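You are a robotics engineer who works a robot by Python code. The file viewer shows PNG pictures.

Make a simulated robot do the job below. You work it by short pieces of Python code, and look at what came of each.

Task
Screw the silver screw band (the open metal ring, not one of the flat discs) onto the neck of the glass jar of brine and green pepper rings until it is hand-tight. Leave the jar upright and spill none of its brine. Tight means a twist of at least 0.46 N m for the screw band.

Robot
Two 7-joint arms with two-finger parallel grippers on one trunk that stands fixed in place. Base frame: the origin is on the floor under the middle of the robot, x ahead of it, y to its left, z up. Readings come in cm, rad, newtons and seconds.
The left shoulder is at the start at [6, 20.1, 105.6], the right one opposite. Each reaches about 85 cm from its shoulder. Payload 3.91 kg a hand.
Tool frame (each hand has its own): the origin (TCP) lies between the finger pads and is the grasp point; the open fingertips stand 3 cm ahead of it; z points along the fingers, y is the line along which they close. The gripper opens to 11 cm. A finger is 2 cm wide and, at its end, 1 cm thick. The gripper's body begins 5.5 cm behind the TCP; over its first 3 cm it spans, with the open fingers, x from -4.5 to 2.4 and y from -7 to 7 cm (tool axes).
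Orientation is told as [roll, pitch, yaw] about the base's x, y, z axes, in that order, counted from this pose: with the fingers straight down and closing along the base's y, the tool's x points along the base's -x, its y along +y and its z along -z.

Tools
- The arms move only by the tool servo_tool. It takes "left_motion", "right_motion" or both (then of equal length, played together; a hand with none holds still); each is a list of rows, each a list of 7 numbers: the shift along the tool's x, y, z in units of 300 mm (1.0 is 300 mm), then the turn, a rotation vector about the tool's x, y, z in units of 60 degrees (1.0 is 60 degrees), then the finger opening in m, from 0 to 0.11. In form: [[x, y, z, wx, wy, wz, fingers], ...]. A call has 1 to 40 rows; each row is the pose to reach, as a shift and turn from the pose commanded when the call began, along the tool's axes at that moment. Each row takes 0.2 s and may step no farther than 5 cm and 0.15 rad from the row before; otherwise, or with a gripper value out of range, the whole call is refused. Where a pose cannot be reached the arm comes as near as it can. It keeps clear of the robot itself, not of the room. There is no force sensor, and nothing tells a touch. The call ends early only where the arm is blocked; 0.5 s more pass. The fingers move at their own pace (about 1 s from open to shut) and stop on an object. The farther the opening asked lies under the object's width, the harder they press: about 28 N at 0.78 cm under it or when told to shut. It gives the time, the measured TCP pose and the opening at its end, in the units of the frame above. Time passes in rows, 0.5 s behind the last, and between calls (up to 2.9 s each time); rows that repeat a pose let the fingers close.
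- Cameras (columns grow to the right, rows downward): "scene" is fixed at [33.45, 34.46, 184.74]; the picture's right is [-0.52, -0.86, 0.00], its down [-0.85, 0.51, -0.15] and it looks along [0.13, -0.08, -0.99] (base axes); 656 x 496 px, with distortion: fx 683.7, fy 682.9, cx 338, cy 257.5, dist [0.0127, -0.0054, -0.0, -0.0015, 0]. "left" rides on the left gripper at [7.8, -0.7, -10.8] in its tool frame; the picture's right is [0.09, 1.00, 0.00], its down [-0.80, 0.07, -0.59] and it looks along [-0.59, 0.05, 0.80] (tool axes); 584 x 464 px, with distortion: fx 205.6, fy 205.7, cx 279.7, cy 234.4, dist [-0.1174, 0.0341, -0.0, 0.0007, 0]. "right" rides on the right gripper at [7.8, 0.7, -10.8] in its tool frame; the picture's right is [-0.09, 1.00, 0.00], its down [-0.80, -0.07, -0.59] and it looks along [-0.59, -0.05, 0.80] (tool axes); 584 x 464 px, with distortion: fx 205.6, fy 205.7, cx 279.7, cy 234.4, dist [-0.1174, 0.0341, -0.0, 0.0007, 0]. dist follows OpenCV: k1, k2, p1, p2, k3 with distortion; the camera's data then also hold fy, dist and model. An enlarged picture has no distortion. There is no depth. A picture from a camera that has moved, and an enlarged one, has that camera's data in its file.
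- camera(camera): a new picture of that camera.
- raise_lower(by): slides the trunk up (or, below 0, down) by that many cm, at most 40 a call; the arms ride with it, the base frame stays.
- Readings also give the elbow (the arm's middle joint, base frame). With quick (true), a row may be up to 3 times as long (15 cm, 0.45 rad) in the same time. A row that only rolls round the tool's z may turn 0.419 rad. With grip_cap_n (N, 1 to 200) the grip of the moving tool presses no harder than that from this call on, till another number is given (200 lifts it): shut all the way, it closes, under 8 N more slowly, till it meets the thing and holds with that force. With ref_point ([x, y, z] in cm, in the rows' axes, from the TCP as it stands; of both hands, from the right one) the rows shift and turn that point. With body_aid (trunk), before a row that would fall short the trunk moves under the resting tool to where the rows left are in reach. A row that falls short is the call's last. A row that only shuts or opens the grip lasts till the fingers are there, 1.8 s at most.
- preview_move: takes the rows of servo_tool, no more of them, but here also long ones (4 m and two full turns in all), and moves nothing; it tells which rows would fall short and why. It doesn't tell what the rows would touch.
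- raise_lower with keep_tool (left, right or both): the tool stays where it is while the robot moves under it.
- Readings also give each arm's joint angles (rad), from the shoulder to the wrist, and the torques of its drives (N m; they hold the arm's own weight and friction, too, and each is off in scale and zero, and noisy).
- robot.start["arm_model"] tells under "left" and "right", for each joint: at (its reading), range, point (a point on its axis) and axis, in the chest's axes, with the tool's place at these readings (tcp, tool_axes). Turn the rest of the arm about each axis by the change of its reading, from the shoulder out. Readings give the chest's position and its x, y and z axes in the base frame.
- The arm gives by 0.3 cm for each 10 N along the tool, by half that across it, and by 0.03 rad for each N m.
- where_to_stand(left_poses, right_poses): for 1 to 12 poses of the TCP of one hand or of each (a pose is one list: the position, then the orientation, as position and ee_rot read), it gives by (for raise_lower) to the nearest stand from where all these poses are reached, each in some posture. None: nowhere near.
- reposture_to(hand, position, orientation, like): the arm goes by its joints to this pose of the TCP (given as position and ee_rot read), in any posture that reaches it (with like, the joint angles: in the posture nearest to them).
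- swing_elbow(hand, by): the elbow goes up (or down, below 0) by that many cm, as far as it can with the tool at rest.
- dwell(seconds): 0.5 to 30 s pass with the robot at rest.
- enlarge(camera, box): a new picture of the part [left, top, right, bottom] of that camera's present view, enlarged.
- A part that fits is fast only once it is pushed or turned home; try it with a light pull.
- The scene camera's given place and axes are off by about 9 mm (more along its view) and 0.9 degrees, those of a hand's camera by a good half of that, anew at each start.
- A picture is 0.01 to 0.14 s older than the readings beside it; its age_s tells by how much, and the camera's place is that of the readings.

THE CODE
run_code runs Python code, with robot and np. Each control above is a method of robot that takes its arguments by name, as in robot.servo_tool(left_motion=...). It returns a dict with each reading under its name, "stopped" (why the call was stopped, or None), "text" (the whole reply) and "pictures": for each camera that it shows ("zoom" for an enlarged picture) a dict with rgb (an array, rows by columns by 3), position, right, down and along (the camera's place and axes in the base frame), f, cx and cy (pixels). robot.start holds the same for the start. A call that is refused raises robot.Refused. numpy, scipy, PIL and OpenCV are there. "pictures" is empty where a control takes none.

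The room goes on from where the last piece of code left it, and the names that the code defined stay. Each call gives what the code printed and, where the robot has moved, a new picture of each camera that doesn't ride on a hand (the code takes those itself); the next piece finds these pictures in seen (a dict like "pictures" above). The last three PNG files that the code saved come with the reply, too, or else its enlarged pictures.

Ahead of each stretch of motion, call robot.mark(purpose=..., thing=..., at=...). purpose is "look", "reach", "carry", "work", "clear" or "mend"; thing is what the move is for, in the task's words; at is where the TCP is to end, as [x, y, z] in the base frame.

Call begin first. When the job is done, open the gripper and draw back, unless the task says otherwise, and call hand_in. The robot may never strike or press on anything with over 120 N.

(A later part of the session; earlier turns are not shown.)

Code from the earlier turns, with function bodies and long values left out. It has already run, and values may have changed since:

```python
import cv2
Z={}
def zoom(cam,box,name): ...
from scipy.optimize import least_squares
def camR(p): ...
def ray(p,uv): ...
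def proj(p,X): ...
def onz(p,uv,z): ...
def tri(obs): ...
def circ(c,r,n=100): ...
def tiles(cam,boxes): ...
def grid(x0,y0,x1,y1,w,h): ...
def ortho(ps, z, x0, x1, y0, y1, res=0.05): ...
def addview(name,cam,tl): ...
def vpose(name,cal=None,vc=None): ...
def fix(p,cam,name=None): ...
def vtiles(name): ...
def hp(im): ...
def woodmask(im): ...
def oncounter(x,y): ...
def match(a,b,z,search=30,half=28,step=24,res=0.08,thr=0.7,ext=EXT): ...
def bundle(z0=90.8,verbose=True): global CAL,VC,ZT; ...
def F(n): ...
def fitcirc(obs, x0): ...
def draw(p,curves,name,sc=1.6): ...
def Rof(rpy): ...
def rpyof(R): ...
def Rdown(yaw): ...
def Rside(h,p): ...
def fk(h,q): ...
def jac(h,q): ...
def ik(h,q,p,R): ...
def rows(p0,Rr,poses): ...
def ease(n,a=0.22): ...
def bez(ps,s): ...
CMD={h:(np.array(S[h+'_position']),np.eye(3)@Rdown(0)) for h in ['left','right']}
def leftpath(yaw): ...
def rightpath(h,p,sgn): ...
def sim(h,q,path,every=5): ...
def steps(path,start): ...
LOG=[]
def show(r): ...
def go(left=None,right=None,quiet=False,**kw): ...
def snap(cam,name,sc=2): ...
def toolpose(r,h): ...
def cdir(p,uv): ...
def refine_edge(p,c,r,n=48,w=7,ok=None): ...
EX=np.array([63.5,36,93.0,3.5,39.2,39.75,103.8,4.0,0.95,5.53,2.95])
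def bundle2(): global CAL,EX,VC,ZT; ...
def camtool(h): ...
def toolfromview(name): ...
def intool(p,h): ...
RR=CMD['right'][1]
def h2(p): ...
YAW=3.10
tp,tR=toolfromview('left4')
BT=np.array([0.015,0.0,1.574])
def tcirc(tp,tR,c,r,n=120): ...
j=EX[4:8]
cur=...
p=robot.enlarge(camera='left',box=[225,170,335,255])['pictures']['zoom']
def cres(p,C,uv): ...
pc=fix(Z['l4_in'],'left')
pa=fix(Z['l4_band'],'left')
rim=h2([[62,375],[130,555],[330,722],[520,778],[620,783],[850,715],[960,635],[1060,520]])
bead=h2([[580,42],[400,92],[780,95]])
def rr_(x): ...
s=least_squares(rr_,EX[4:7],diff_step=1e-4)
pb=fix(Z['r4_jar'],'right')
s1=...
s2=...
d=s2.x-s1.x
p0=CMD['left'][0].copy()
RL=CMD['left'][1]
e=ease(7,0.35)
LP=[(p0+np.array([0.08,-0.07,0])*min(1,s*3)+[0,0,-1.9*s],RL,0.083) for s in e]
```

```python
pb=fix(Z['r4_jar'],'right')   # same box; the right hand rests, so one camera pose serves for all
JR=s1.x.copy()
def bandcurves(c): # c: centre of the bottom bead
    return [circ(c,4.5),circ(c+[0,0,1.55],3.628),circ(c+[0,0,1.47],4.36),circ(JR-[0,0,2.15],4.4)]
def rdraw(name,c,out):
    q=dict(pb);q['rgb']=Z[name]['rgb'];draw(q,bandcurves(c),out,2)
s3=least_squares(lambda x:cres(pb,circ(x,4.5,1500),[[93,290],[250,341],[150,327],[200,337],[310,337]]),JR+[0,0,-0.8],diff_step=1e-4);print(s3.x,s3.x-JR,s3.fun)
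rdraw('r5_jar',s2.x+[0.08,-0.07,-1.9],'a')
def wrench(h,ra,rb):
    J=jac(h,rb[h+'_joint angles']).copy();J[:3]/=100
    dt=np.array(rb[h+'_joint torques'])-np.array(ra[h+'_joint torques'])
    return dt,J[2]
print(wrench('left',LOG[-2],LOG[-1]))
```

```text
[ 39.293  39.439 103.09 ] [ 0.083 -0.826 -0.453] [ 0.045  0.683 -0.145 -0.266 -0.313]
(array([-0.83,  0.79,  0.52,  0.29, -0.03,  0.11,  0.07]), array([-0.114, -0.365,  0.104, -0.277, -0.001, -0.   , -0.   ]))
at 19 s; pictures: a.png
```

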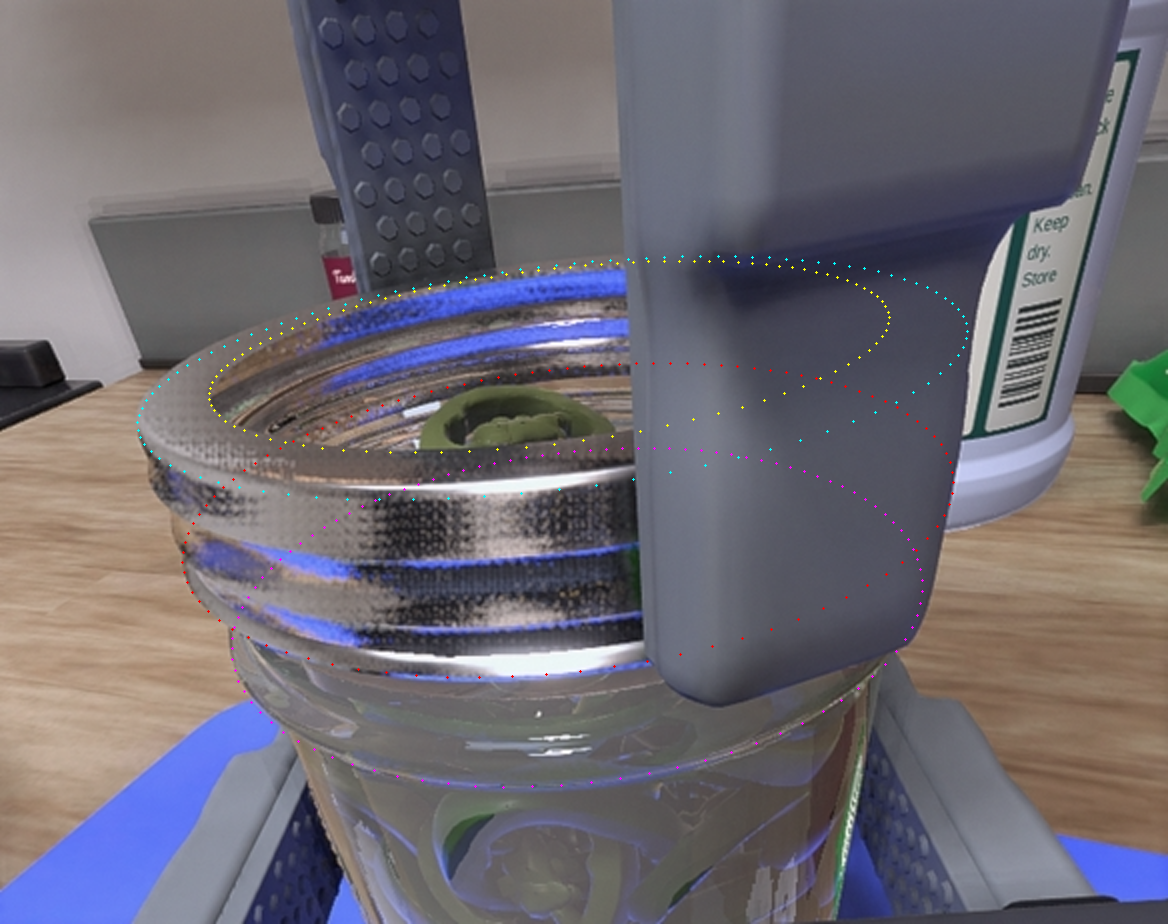

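```python
p0=CMD['left'][0].copy()
LP=[(p0+[0,0,-0.28*s],RL,0.083) for s in (0.5,1.0)]
robot.mark(purpose='work',thing='silver screw band',at=[float(v) for v in LP[-1][0]])
r=go(LP)
zoom('left',[205,140,355,275],'l6_band');zoom('right',[165,60,395,265],'r6_jar')
print(CMD['left'][0]);print(wrench('left',LOG[-2],LOG[-1]))
rdraw('r6_jar',s2.x+[0.08,-0.07,-2.18],'a')
```

```text
time: 19.7
left_position: [39.39, 40.1, 105.88]
left_ee_rot: [0.0, -0.001, 3.102]
left_opening: 8.95
left_joint angles: [0.403, 0.141, 0.082, 1.656, -0.365, 1.25, 2.88]
left_joint torques: [-1.86, -8.03, 2.34, -2.94, 0.0, 0.5, 0.11]
left_elbow: [10.31, 33.26, 136.18]
right_position: [39.43, 39.95, 98.01]
right_ee_rot: [0.0, 1.486, -2.005]
right_opening: 8.12
right_joint angles: [-0.6, 1.403, 0.56, 1.459, -0.15, -0.723, 2.438]
right_joint torques: [-3.97, -17.55, 5.47, -2.38, -0.62, -1.0, 0.04]
right_elbow: [33.44, -4.51, 117.28]
left joints allow a turn about the tool's z of: [5.934, -0.175]
trunk travel left (down, up): [-50.0, 9.0]
chest position: [0.25, 0.14, 105.66]
chest axes: [[1.0, 0.0, -0.0015], [0.0, 1.0, -0.0013], [0.0015, 0.0013, 1.0]]
l6_band (462, 584, 3) {'position': array([ 47.14,  40.51, 116.77]), 'right': array([ 0.048, -0.999, -0.   ]), 'down': array([-0.801, -0.039,  0.597]), 'along': array([-0.596, -0.029, -0.802]), 'f': 680.3, 'cx': 291.1, 'cy': 324.8, 'age_s': 0.046}
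r6_jar (462, 584, 3) {'position': array([ 35.56,  30.35, 106.57]), 'right': array([ 0.901, -0.425, -0.087]), 'down': array([-0.341, -0.569, -0.749]), 'along': array([ 0.269,  0.704, -0.657]), 'f': 423.5, 'cx': 291.9, 'cy': 396.3, 'age_s': 0.039}
[ 39.449  40.065 105.72 ]
(array([ 1.18,  2.12, -1.3 ,  2.35,  0.04,  0.44,  0.01]), array([-0.114, -0.365,  0.104, -0.277, -0.001, -0.   , -0.   ]))
at 20 s; pictures: scene, l6_band.png, r6_jar.png, a.png
```

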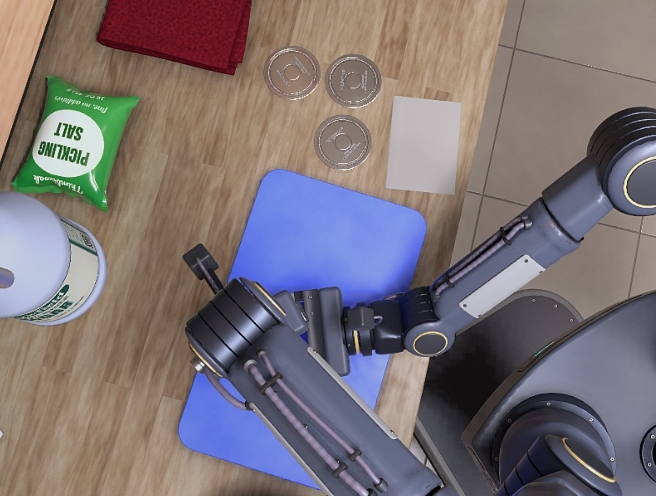

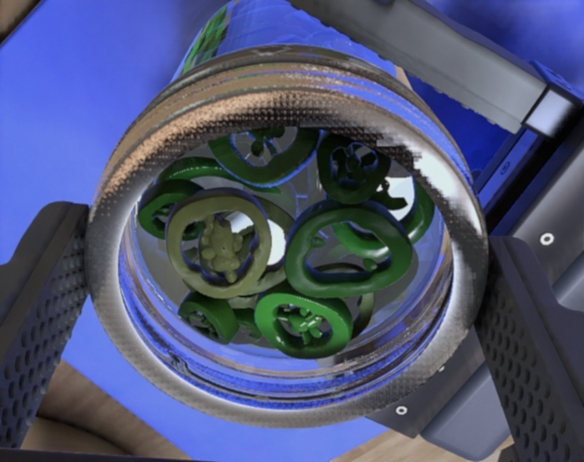

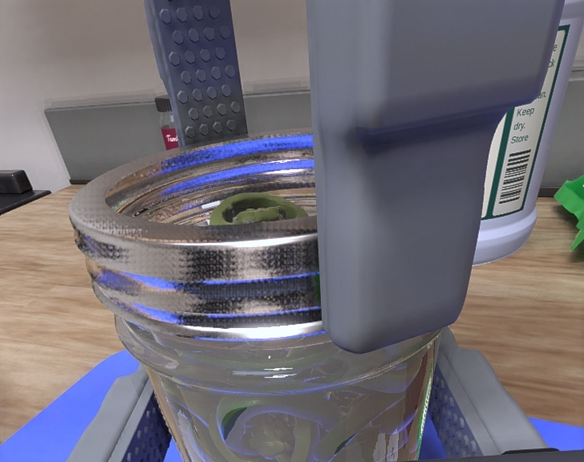

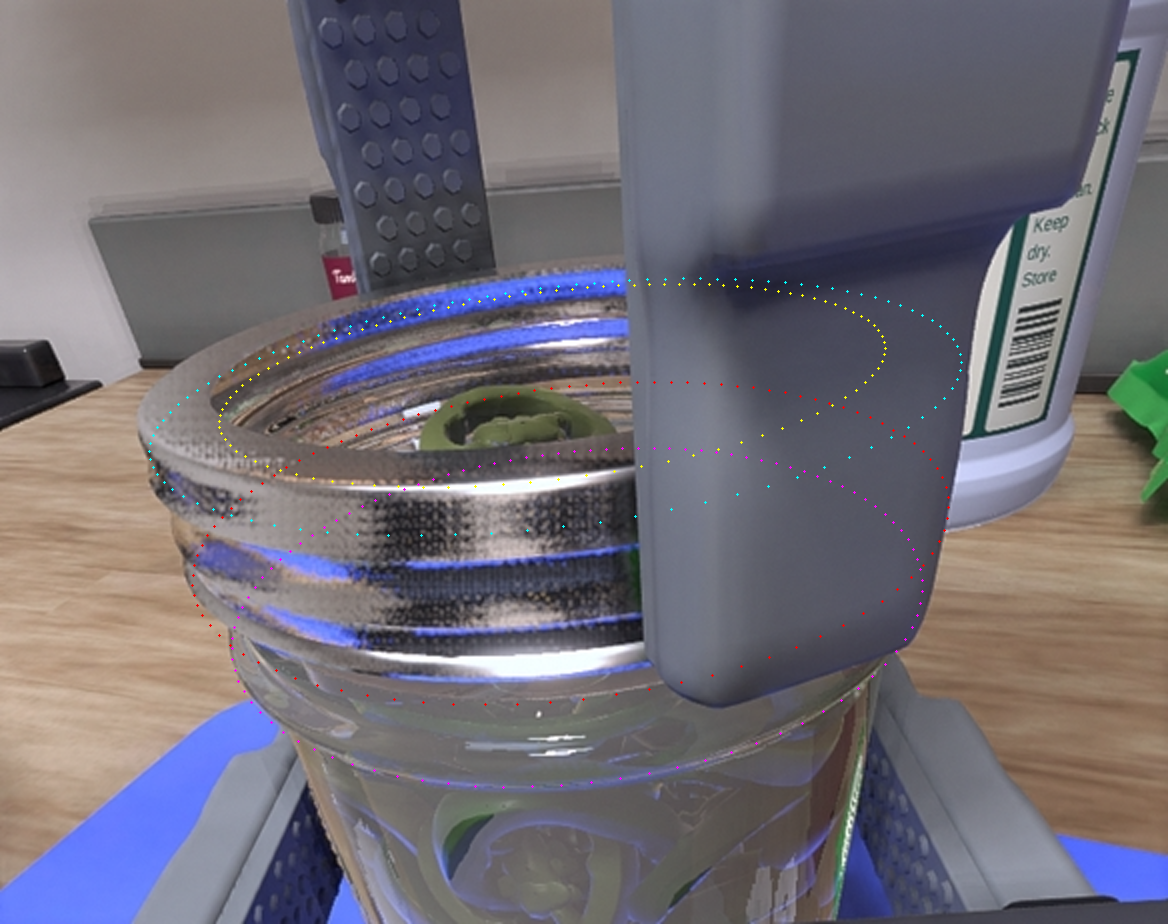

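```python
YAWc=YAW
def screw(dang,dz,n,g=0.083,a=0.25,dxy=(0,0),**kw):
    global YAWc
    p0=CMD['left'][0].copy();e=ease(n,a)
    LP=[(p0+np.array([dxy[0]*s,dxy[1]*s,-dz*s]),Rdown(YAWc-dang*s),g) for s in e]
    rw=rows(*CMD['left'],LP)
    for row,s in zip(rw,e): row[3:6]=[0.0,0.0,float(dang*s/(np.pi/3))]
    robot.mark(purpose='work',thing='silver screw band',at=[float(v) for v in LP[-1][0]])
    r=robot.servo_tool(left_motion=rw,**kw)
    YAWc-=dang;CMD['left']=(LP[-1][0],LP[-1][1]);LOG.append({k:v for k,v in r.items() if k!='pictures'})
    print(r['text']);print('cmd',CMD['left'][0],YAWc,'turned',YAW-YAWc)
    return r
r=screw(2.2,0.16,10,grip_cap_n=16)
zoom('left',[205,140,355,275],'l7_band');zoom('right',[165,60,395,265],'r7_jar')
rdraw('r7_jar',s2.x+[0.08,-0.07,-1.9],'a')
```

```text
time: 21.9
left_position: [39.44, 40.06, 105.66]
left_ee_rot: [0.001, -0.001, 0.911]
left_opening: 8.96
left_joint angles: [0.511, 0.147, 0.202, 1.66, -0.384, 1.246, 0.705]
left_joint torques: [-1.89, -8.56, 3.56, -3.97, 0.06, 0.26, -0.03]
left_elbow: [10.15, 33.8, 136.14]
right_position: [39.43, 39.95, 98.01]
right_ee_rot: [-0.003, 1.485, -2.008]
right_opening: 8.12
right_joint angles: [-0.602, 1.401, 0.56, 1.461, -0.145, -0.723, 2.435]
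right_joint torques: [-4.4, -17.29, 5.61, -2.55, -0.72, -0.89, 0.02]
right_elbow: [33.44, -4.51, 117.28]
left joints allow a turn about the tool's z of: [3.84, -2.269]
trunk travel left (down, up): [-50.0, 9.0]
chest position: [0.25, 0.17, 105.64]
chest axes: [[1.0, 0.0, -0.0015], [0.0, 1.0, -0.0016], [0.0015, 0.0016, 1.0]]
cmd [ 39.449  40.065 105.56 ] 0.8999999999999999 turned 2.2
l7_band (462, 584, 3) {'position': array([ 35.34,  33.55, 116.47]), 'right': array([-0.841,  0.542, -0.003]), 'down': array([0.434, 0.676, 0.596]), 'along': array([ 0.324,  0.499, -0.803]), 'f': 680.3, 'cx': 291.1, 'cy': 324.8, 'age_s': 0.021}
r7_jar (462, 584, 3) {'position': array([ 35.62,  30.26, 106.67]), 'right': array([ 0.9  , -0.427, -0.089]), 'down': array([-0.344, -0.568, -0.748]), 'along': array([ 0.268,  0.704, -0.658]), 'f': 423.5, 'cx': 291.9, 'cy': 396.3, 'age_s': 0.047}
at 22 s; pictures: scene, l7_band.png, r7_jar.png, a.png
```

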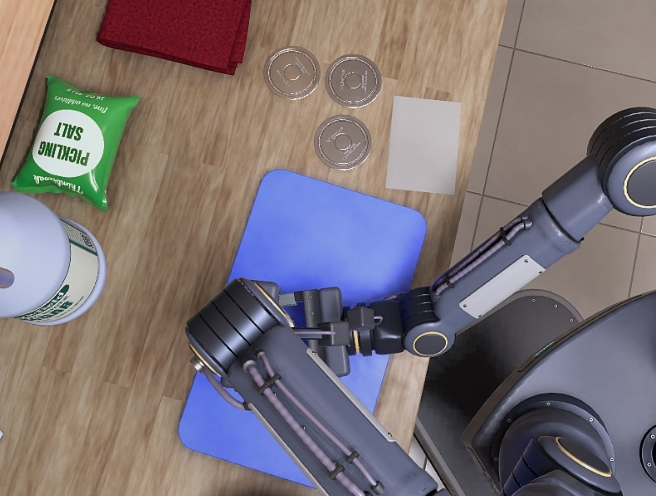

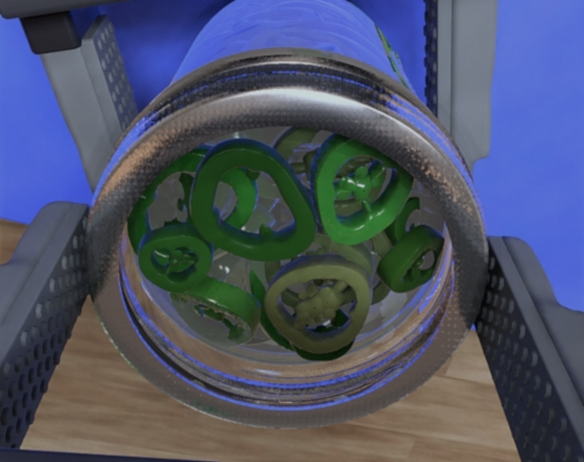

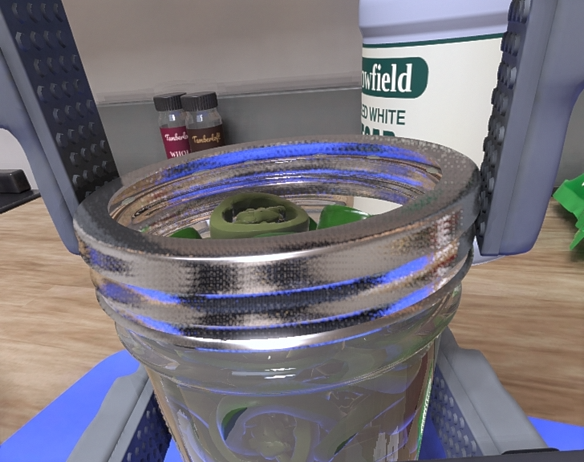

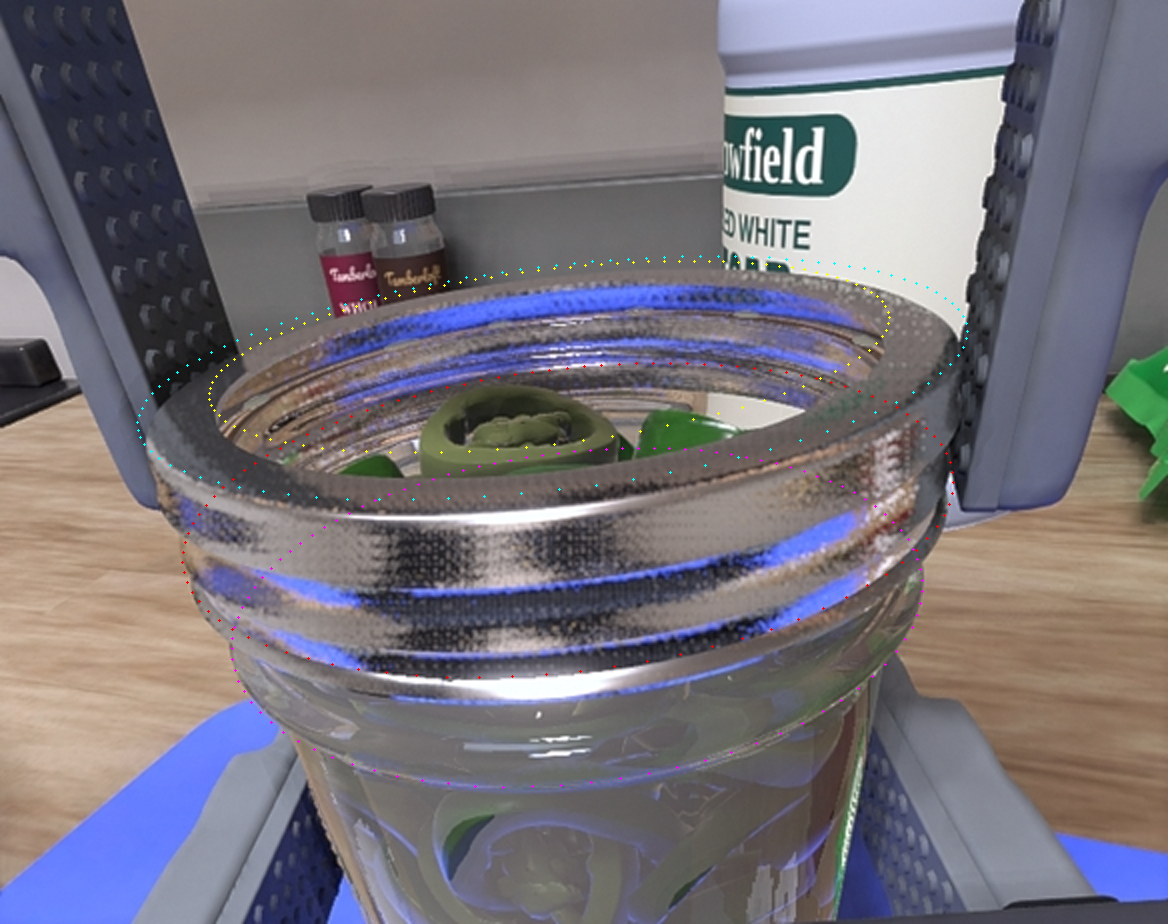

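```python
r=screw(2.1,0.2,9,grip_cap_n=14)
zoom('left',[205,140,355,275],'l8_band');zoom('right',[165,60,395,265],'r8_jar')
rdraw('r8_jar',s2.x+[0.08,-0.07,-1.9-0.435],'a')
```

```text
time: 24.1
left_position: [39.52, 40.08, 105.58]
left_ee_rot: [-0.002, -0.001, -1.19]
left_opening: 8.94
left_joint angles: [0.703, 0.159, 0.421, 1.663, -0.421, 1.255, -1.363]
left_joint torques: [-1.21, -9.89, 3.03, -3.5, -0.21, 0.4, -0.09]
left_elbow: [10.15, 35.0, 135.87]
right_position: [39.43, 39.95, 98.01]
right_ee_rot: [0.001, 1.485, -2.009]
right_opening: 8.12
right_joint angles: [-0.604, 1.401, 0.559, 1.459, -0.14, -0.724, 2.433]
right_joint torques: [-3.62, -18.11, 4.63, -3.19, -0.43, -1.12, -0.06]
right_elbow: [33.16, -4.44, 117.58]
left joints allow a turn about the tool's z of: [1.745, -4.363]
trunk travel left (down, up): [-50.0, 9.0]
chest position: [0.25, 0.15, 105.66]
chest axes: [[1.0, 0.0, -0.0015], [0.0, 1.0, -0.0014], [0.0015, 0.0014, 1.0]]
cmd [ 39.449  40.065 105.36 ] -1.2000000000000002 turned 4.300000000000001
l8_band (462, 584, 3) {'position': array([ 36.12,  47.14, 116.29]), 'right': array([ 0.892,  0.451, -0.   ]), 'down': array([ 0.362, -0.717,  0.596]), 'along': array([ 0.269, -0.532, -0.803]), 'f': 680.3, 'cx': 291.1, 'cy': 324.8, 'age_s': 0.029}
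r8_jar (462, 584, 3) {'position': array([ 35.6 ,  30.28, 106.68]), 'right': array([ 0.899, -0.429, -0.089]), 'down': array([-0.345, -0.568, -0.747]), 'along': array([ 0.27 ,  0.703, -0.659]), 'f': 423.5, 'cx': 291.9, 'cy': 396.3, 'age_s': 0.021}
at 24 s; pictures: scene, l8_band.png, r8_jar.png, a.png
```

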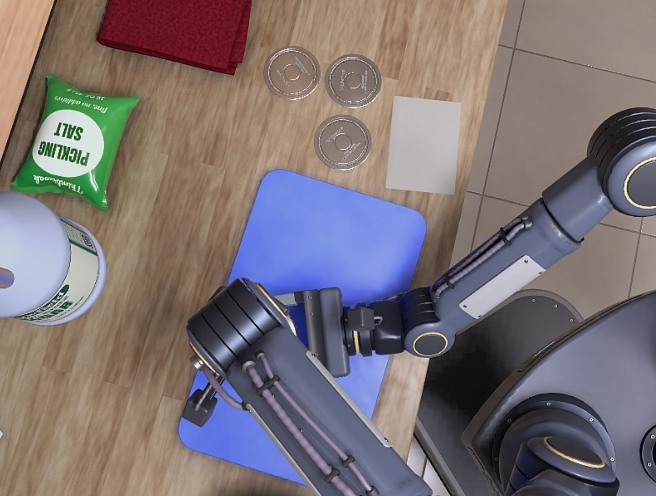

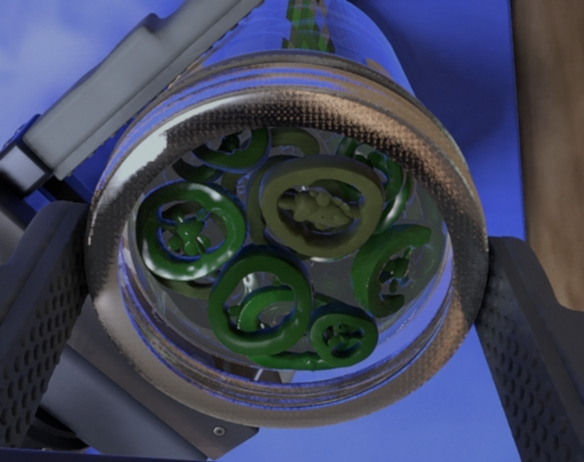

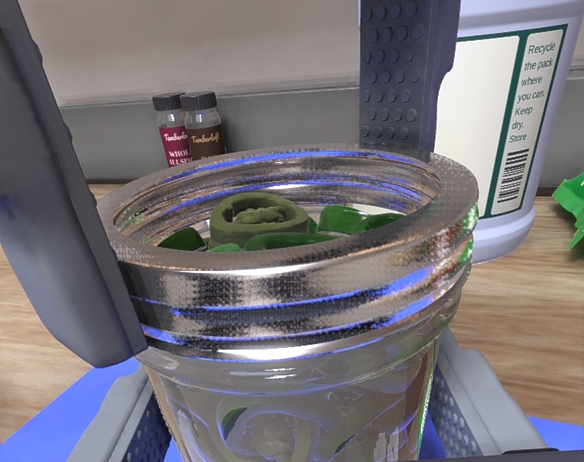

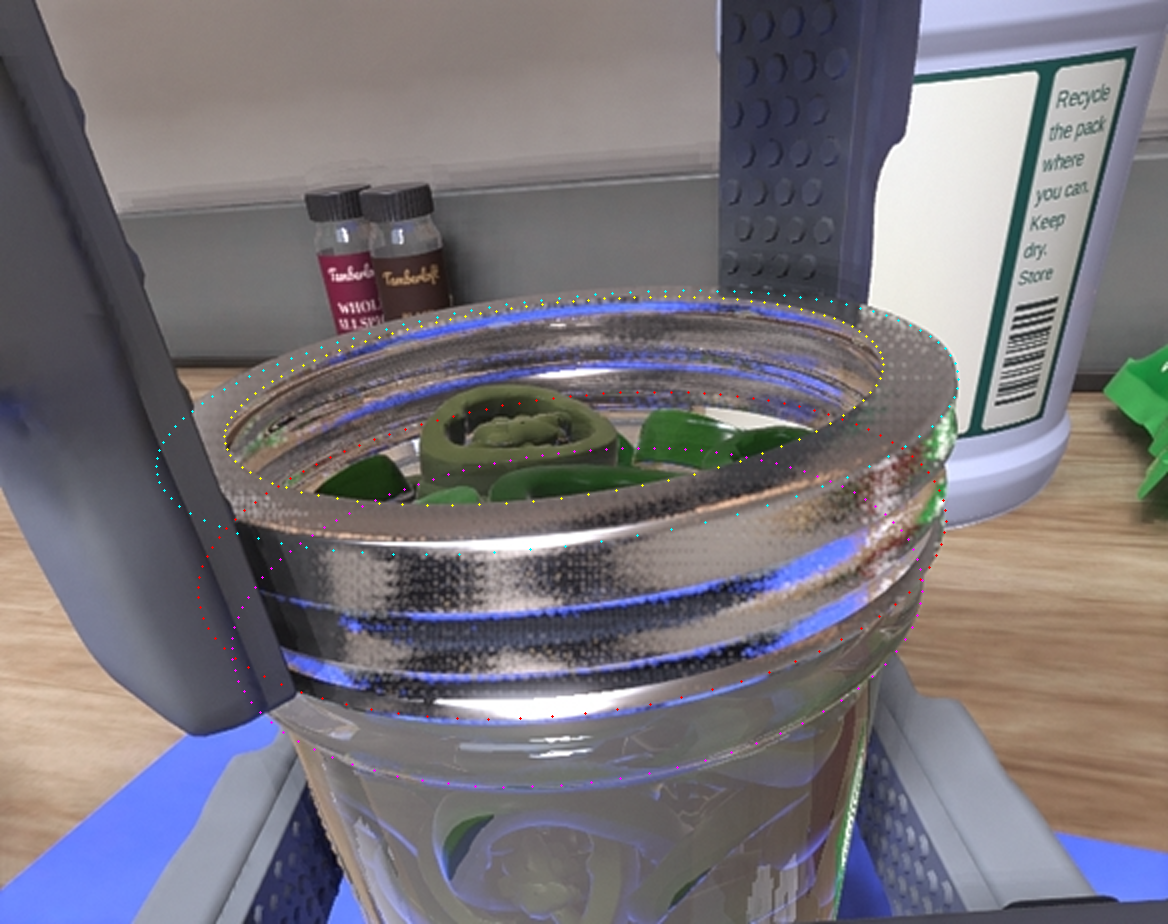

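```python
r=screw(0.8,0.05,5)
zoom('left',[205,140,355,275],'l9_band');zoom('right',[165,60,395,265],'r9_jar')
rdraw('r9_jar',s2.x+[0.08,-0.07,-1.9-0.515],'a')
```

```text
time: 25.8
left_position: [39.42, 39.98, 105.31]
left_ee_rot: [0.001, 0.001, -1.993]
left_opening: 8.94
left_joint angles: [0.75, 0.161, 0.473, 1.672, -0.433, 1.248, -2.155]
left_joint torques: [-1.8, -11.43, 3.5, -3.36, -0.15, 0.73, -0.21]
left_elbow: [10.07, 35.21, 135.63]
right_position: [39.45, 39.97, 98.0]
right_ee_rot: [0.004, 1.483, -2.016]
right_opening: 8.12
right_joint angles: [-0.611, 1.4, 0.555, 1.461, -0.122, -0.735, 2.426]
right_joint torques: [-4.61, -17.32, 5.29, -3.0, -0.99, -0.71, -0.07]
right_elbow: [33.44, -4.2, 117.37]
left joints allow a turn about the tool's z of: [0.873, -5.236]
trunk travel left (down, up): [-50.0, 9.0]
chest position: [0.28, 0.16, 105.66]
chest axes: [[1.0, -0.0001, -0.0018], [0.0001, 1.0, -0.0016], [0.0018, 0.0016, 1.0]]
cmd [ 39.449  40.065 105.31 ] -2.0 turned 5.1
l9_band (462, 584, 3) {'position': array([ 42.  ,  47.41, 116.14]), 'right': array([ 0.945, -0.326,  0.003]), 'down': array([-0.264, -0.761,  0.593]), 'along': array([-0.191, -0.561, -0.805]), 'f': 680.3, 'cx': 291.1, 'cy': 324.8, 'age_s': 0.022}
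r9_jar (462, 584, 3) {'position': array([ 35.52,  30.47, 106.66]), 'right': array([ 0.895, -0.438, -0.087]), 'down': array([-0.35 , -0.567, -0.746]), 'along': array([ 0.278,  0.698, -0.66 ]), 'f': 423.5, 'cx': 291.9, 'cy': 396.3, 'age_s': 0.015}
at 26 s; pictures: scene, l9_band.png, r9_jar.png, a.png
```

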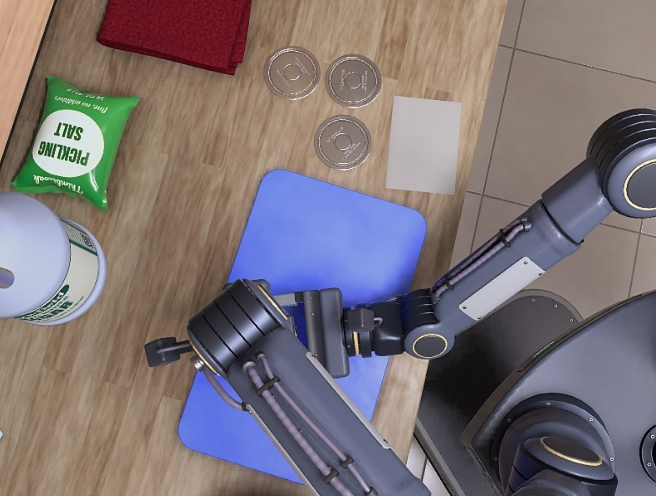

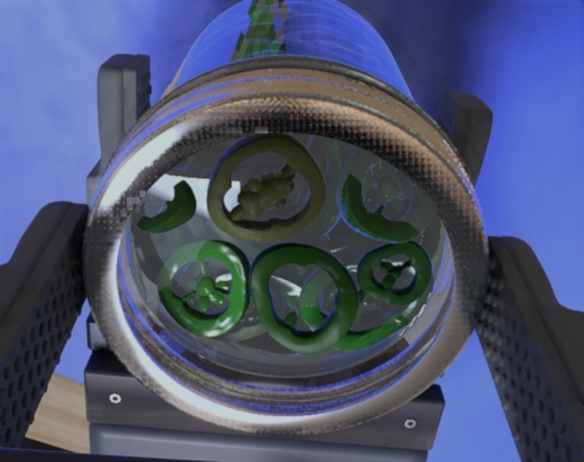

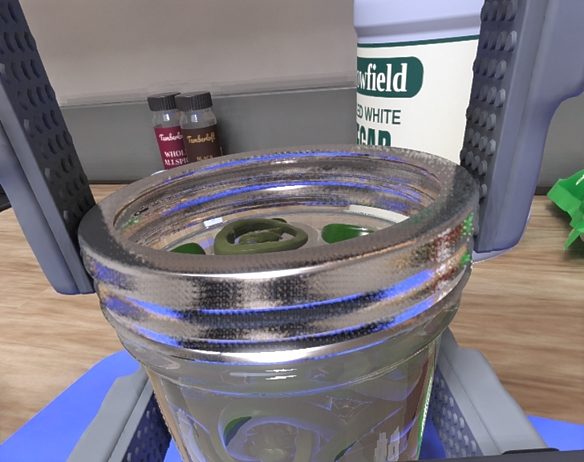

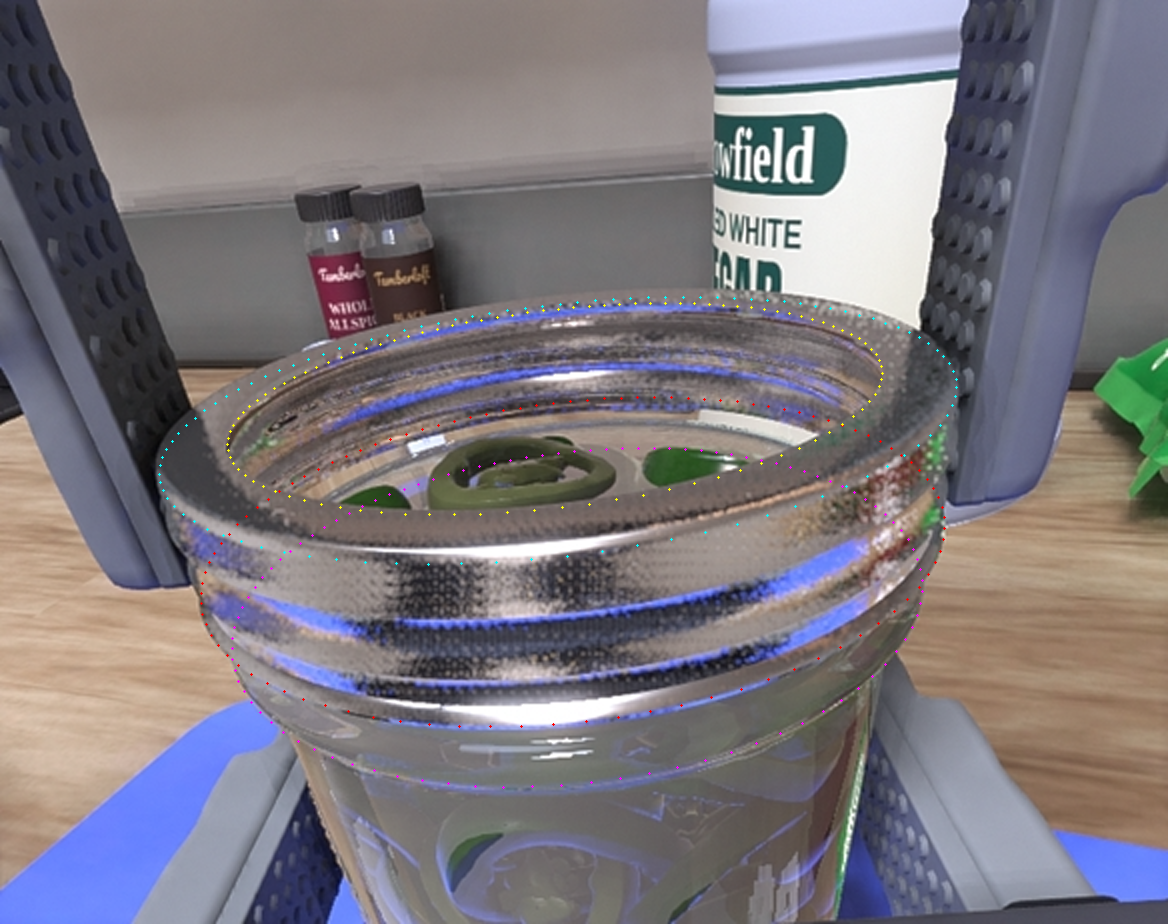

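```python
def bgshift(a,b):
    # horizontal shift of the far background (spice jars) between two enlarged right pictures -> yaw of the right hand
    A=cv2.cvtColor(Z[a]['rgb'],cv2.COLOR_RGB2GRAY).astype(np.float32);B=cv2.cvtColor(Z[b]['rgb'],cv2.COLOR_RGB2GRAY).astype(np.float32)
    s=cv2.matchTemplate(B[80:150,110:260],A[90:135,150:225],cv2.TM_CCOEFF_NORMED);_,mx,_,(u,v)=cv2.minMaxLoc(s)
    du=(s[v,u+1]-s[v,u-1])/(2*(2*mx-s[v,u+1]-s[v,u-1]))
    return u+du-40,v-10,mx
print(bgshift('r7_jar','r8_jar'),bgshift('r7_jar','r9_jar'))
r=screw(0.25,0.0,3,grip_cap_n=22)
zoom('left',[205,140,355,275],'l10_band');zoom('right',[165,60,395,265],'r10_jar')
print(bgshift('r7_jar','r10_jar'))
rdraw('r10_jar',s2.x+[0.08,-0.07,-1.9-0.515],'a')
```

```text
(np.float32(-0.97343445), 0, 0.9863038063049316) (np.float32(-5.7346764), 0, 0.9801575541496277)
time: 27.0
left_position: [39.44, 40.08, 105.24]
left_ee_rot: [0.002, -0.003, -2.24]
left_opening: 8.92
left_joint angles: [0.764, 0.164, 0.492, 1.67, -0.433, 1.255, -2.4]
left_joint torques: [-2.7, -12.24, 4.21, -5.34, -0.7, -0.63, -0.34]
left_elbow: [10.28, 35.17, 135.51]
right_position: [39.31, 39.98, 98.0]
right_ee_rot: [-0.01, 1.485, -2.034]
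right_opening: 8.07
right_joint angles: [-0.614, 1.401, 0.555, 1.457, -0.115, -0.737, 2.424]
right_joint torques: [-4.29, -17.54, 5.49, -2.0, -1.14, -0.73, -0.06]
right_elbow: [33.3, -3.87, 117.72]
left joints allow a turn about the tool's z of: [0.698, -5.411]
trunk travel left (down, up): [-50.0, 9.0]
chest position: [0.26, 0.19, 105.65]
chest axes: [[1.0, 0.0, -0.0017], [0.0, 1.0, -0.0018], [0.0017, 0.0018, 1.0]]
cmd [ 39.449  40.065 105.31 ] -2.25 turned 5.35
l10_band (462, 584, 3) {'position': array([ 43.69,  46.61, 115.92]), 'right': array([ 0.836, -0.548,  0.002]), 'down': array([-0.441, -0.67 ,  0.597]), 'along': array([-0.326, -0.501, -0.802]), 'f': 680.3, 'cx': 291.1, 'cy': 324.8, 'age_s': 0.034}
r10_jar (462, 584, 3) {'position': array([ 35.49,  30.63, 106.58]), 'right': array([ 0.893, -0.442, -0.089]), 'down': array([-0.354, -0.564, -0.746]), 'along': array([ 0.279,  0.698, -0.659]), 'f': 423.5, 'cx': 291.9, 'cy': 396.3, 'age_s': 0.026}
(np.float32(-8.114756), 0, 0.987697422504425)
at 27 s; pictures: scene, l10_band.png, r10_jar.png, a.png
```

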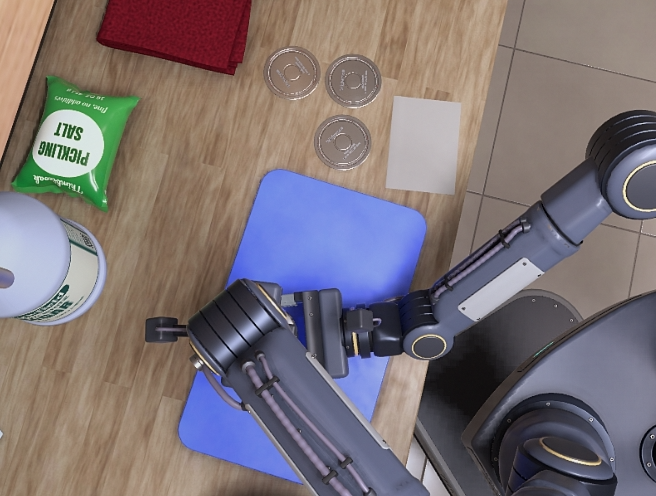

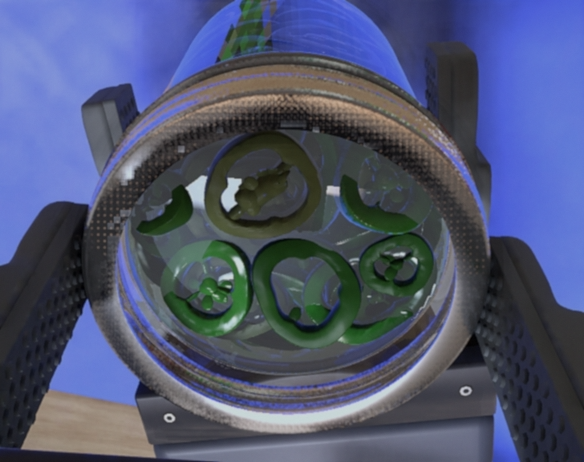

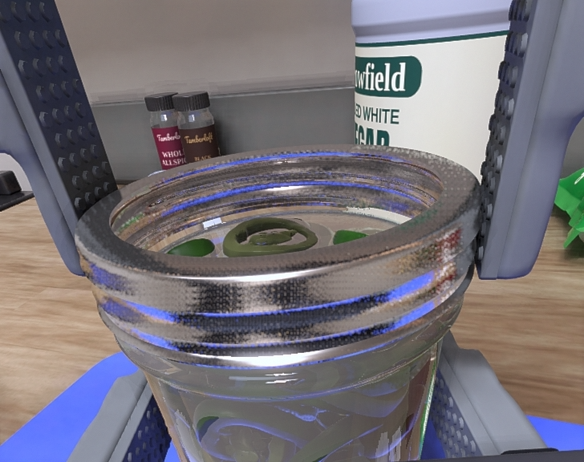

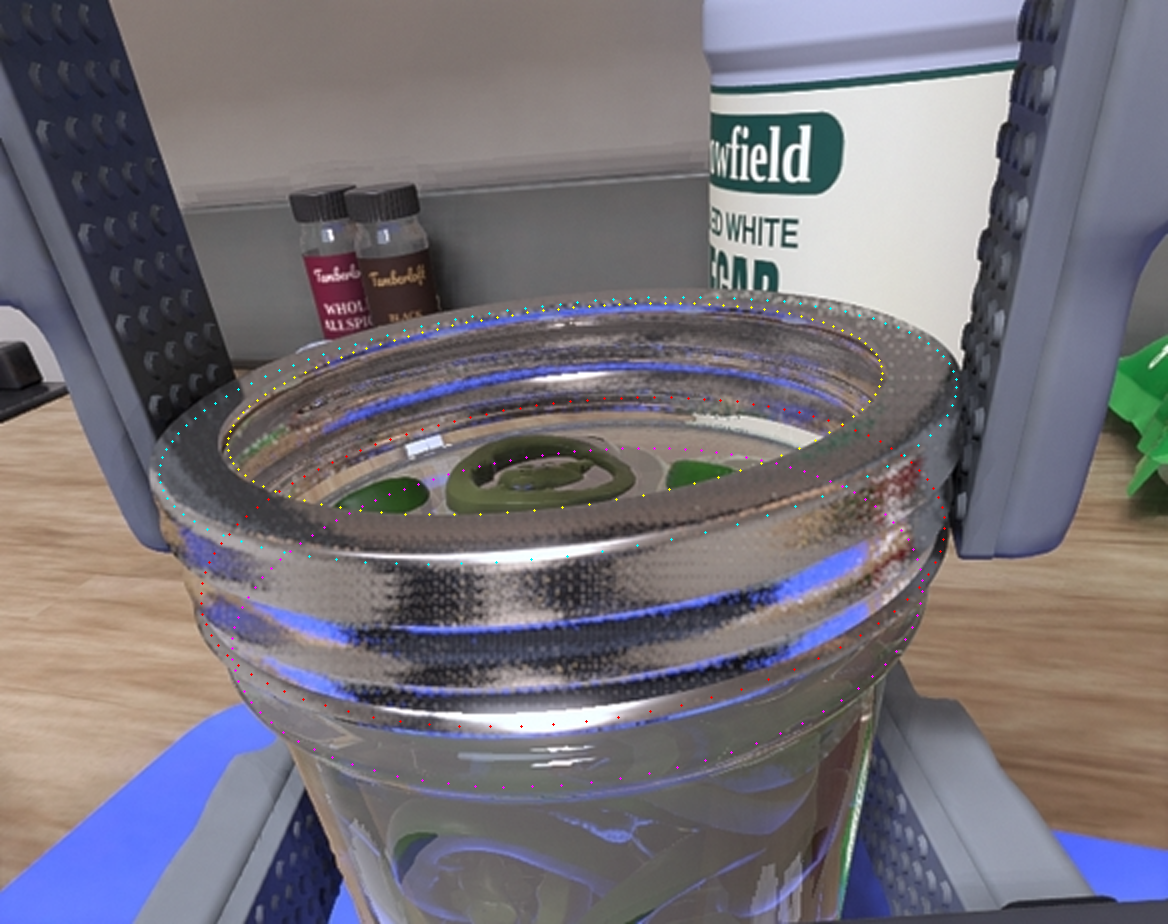

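```python
zoom('right',[165,60,395,265],'r10b_jar');print(bgshift('r7_jar','r10b_jar'))
def ang(name,a,b,z):
    X=onz(fix(Z[name],'left'),[a,b],z);d=X[1]-X[0];return np.arctan2(d[1],d[0]),np.linalg.norm(d)
print('bright->small pepper direction in the world')
print(5,ang('l5_band',[303,323],[345,163],102.8))
print(7,ang('l7_band',[360,187],[175,259],102.8))
print(8,ang('l8_band',[190,232],[343,335],102.8))
print(9,ang('l9_band',[205,289],[394,272],102.1))
print(10,ang('l10_band',[208,288],[395,266],102.1))
for r in LOG:
    J=jac('right',r['right_joint angles']);print(r['time'],r['left_joint torques'],r['right_joint torques'],r['right_opening'])
print(jac('right',LOG[-1]['right_joint angles'])[5])
snap('left','left10');snap('right','right10')
```

```text
r10b_jar (462, 584, 3) {'position': array([ 35.49,  30.63, 106.58]), 'right': array([ 0.893, -0.442, -0.089]), 'down': array([-0.354, -0.564, -0.746]), 'along': array([ 0.279,  0.698, -0.659]), 'f': 423.5, 'cx': 291.9, 'cy': 396.3, 'age_s': 0.026}
(np.float32(-8.113197), 0, 0.9877198934555054)
bright->small pepper direction in the world
5 (np.float64(-0.15402802607672939), np.float64(4.430742012737146))
7 (np.float64(-0.1644072055855476), np.float64(4.610898965189845))
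8 (np.float64(-0.21735792628133765), np.float64(4.599428010970999))
9 (np.float64(-0.22676159770708337), np.float64(4.657739032386234))
10 (np.float64(-0.44208390269957987), np.float64(4.55184862923961))
7.2 [-6.12, -19.27, 2.76, -5.66, -0.1, 0.15, 0.06] [-3.54, -14.41, 5.26, -2.03, -0.78, -0.82, 0.0] 11.01
9.8 [-6.98, -20.53, 2.81, -5.77, -0.1, -0.03, 0.1] [-3.88, -17.82, 5.17, -2.48, -0.59, -0.95, -0.03] 11.01
12.5 [-6.33, -20.68, 2.73, -5.0, -0.08, 0.01, 0.08] [-3.27, -17.4, 4.7, -2.61, -0.51, -1.01, 0.01] 8.12
17.4 [-2.21, -10.94, 3.12, -5.58, -0.01, -0.05, 0.03] [-3.91, -17.65, 4.87, -2.59, -0.41, -0.82, -0.05] 8.12
19.0 [-3.04, -10.15, 3.64, -5.29, -0.04, 0.06, 0.1] [-3.62, -17.26, 5.45, -2.72, -0.71, -0.98, 0.05] 8.12
19.7 [-1.86, -8.03, 2.34, -2.94, 0.0, 0.5, 0.11] [-3.97, -17.55, 5.47, -2.38, -0.62, -1.0, 0.04] 8.12
21.9 [-1.89, -8.56, 3.56, -3.97, 0.06, 0.26, -0.03] [-4.4, -17.29, 5.61, -2.55, -0.72, -0.89, 0.02] 8.12
24.1 [-1.21, -9.89, 3.03, -3.5, -0.21, 0.4, -0.09] [-3.62, -18.11, 4.63, -3.19, -0.43, -1.12, -0.06] 8.12
25.8 [-1.8, -11.43, 3.5, -3.36, -0.15, 0.73, -0.21] [-4.61, -17.32, 5.29, -3.0, -0.99, -0.71, -0.07] 8.12
27.0 [-2.7, -12.24, 4.21, -5.34, -0.7, -0.63, -0.34] [-4.29, -17.54, 5.49, -2.0, -1.14, -0.73, -0.06] 8.07
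[-0.939  0.28   0.355  0.708 -0.566  0.655 -0.083]
at 27 s; pictures: r10b_jar.png, left10.png, right10.png
```

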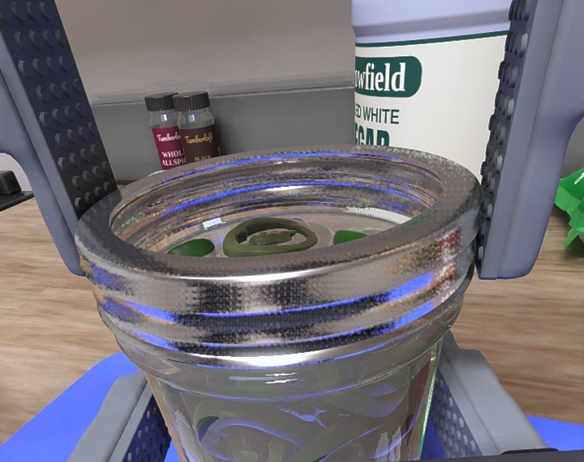

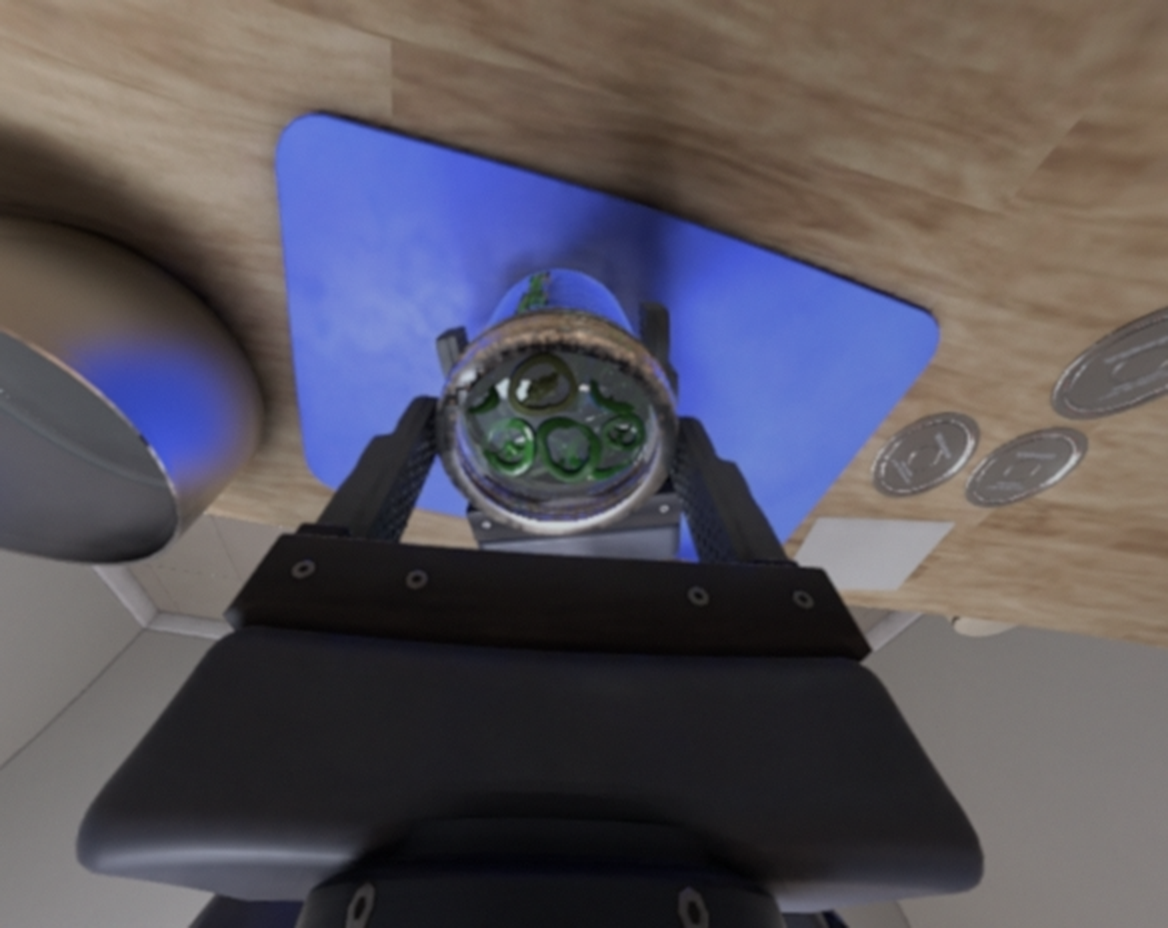

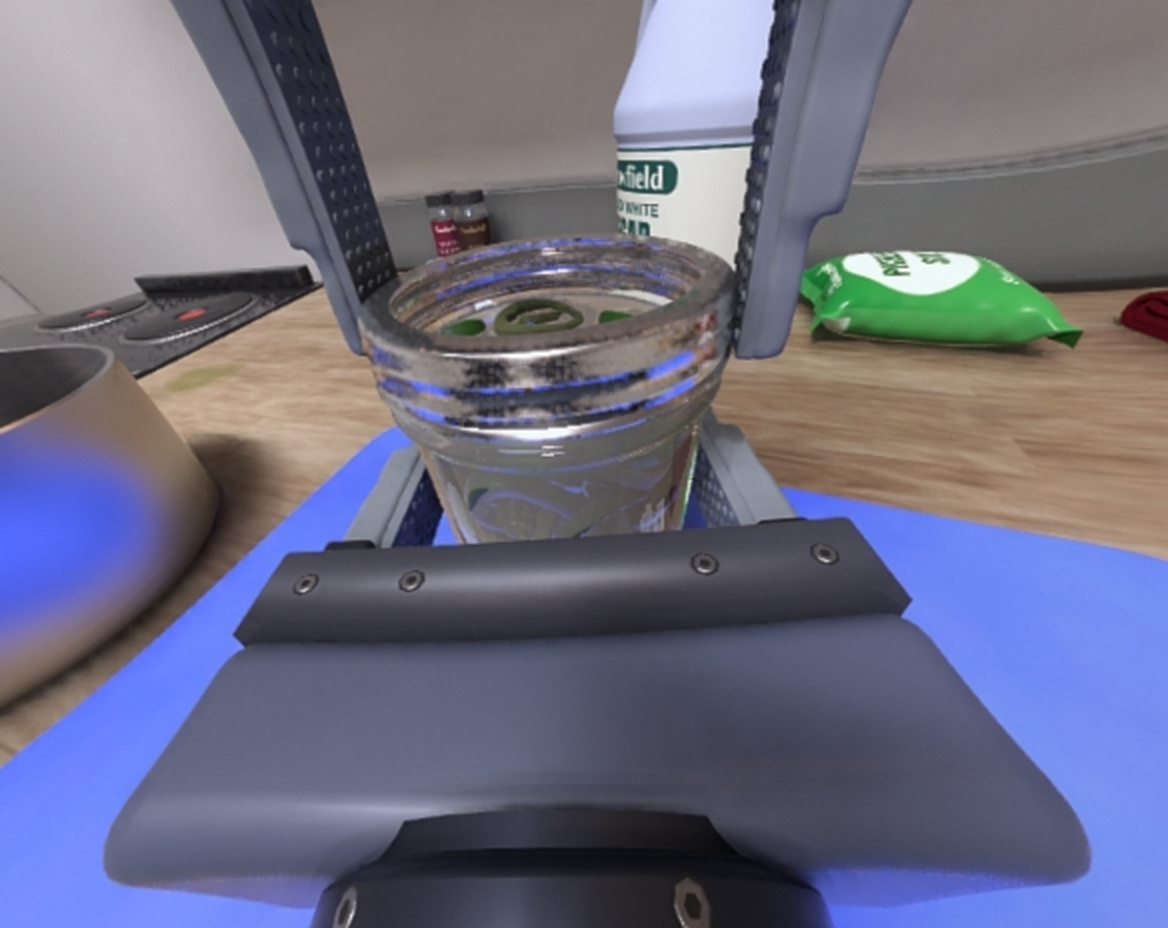

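```python
robot.mark(purpose='work',thing='silver screw band',at=[float(v) for v in CMD['left'][0]])
r=robot.dwell(seconds=1.0);LOG.append({k:v for k,v in r.items() if k!='pictures'});print(r['text'])
zoom('left',[205,140,355,275],'l11_band');zoom('right',[165,60,395,265],'r11_jar');print(bgshift('r7_jar','r11_jar'))
for r in LOG:
    Rl=fk('left',r['left_joint angles'])[1];Rr=fk('right',r['right_joint angles'])[1]
    print(r['time'],'left yaw fk',round(rpyof(Rl)[2],4),r['left_ee_rot'][2],'right heading fk',round(np.arctan2(Rr[1,2],Rr[0,2]),4))
```

```text
time: 28.0
left_position: [39.44, 40.08, 105.24]
left_ee_rot: [0.001, -0.003, -2.237]
left_opening: 8.92
left_joint angles: [0.764, 0.164, 0.492, 1.67, -0.433, 1.253, -2.398]
left_joint torques: [-2.95, -11.69, 4.21, -5.73, -0.67, -0.7, -0.34]
left_elbow: [10.28, 35.17, 135.51]
right_position: [39.31, 39.97, 98.0]
right_ee_rot: [-0.012, 1.485, -2.034]
right_opening: 8.07
right_joint angles: [-0.614, 1.401, 0.555, 1.456, -0.115, -0.737, 2.424]
right_joint torques: [-4.51, -17.67, 5.4, -2.12, -1.12, -0.69, -0.09]
right_elbow: [33.3, -3.87, 117.72]
trunk travel left (down, up): [-50.0, 9.0]
chest position: [0.26, 0.19, 105.65]
chest axes: [[1.0, 0.0, -0.0016], [0.0, 1.0, -0.0018], [0.0016, 0.0018, 1.0]]
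l11_band (462, 584, 3) {'position': array([ 43.69,  46.61, 115.92]), 'right': array([ 0.837, -0.548,  0.003]), 'down': array([-0.441, -0.67 ,  0.597]), 'along': array([-0.325, -0.5  , -0.802]), 'f': 680.3, 'cx': 291.1, 'cy': 324.8, 'age_s': 0.03}
r11_jar (462, 584, 3) {'position': array([ 35.5 ,  30.63, 106.58]), 'right': array([ 0.893, -0.441, -0.089]), 'down': array([-0.353, -0.564, -0.746]), 'along': array([ 0.279,  0.698, -0.659]), 'f': 423.5, 'cx': 291.9, 'cy': 396.3, 'age_s': 0.022}
(np.float32(-8.068205), 0, 0.9887295365333557)
7.2 left yaw fk 2.9021 2.903 right heading fk 1.1361
9.8 left yaw fk 2.9012 2.903 right heading fk 1.1359
12.5 left yaw fk 2.9002 2.901 right heading fk 1.1379
17.4 left yaw fk 3.1005 3.103 right heading fk 1.1377
19.0 left yaw fk 3.1009 3.102 right heading fk 1.1371
19.7 left yaw fk 3.1027 3.102 right heading fk 1.1363
21.9 left yaw fk 0.911 0.911 right heading fk 1.1364
24.1 left yaw fk -1.1896 -1.19 right heading fk 1.1331
25.8 left yaw fk -1.9916 -1.993 right heading fk 1.1227
27.0 left yaw fk -2.2402 -2.24 right heading fk 1.118
28.0 left yaw fk -2.2382 -2.237 right heading fk 1.1172
at 28 s; pictures: scene, l11_band.png, r11_jar.png
```

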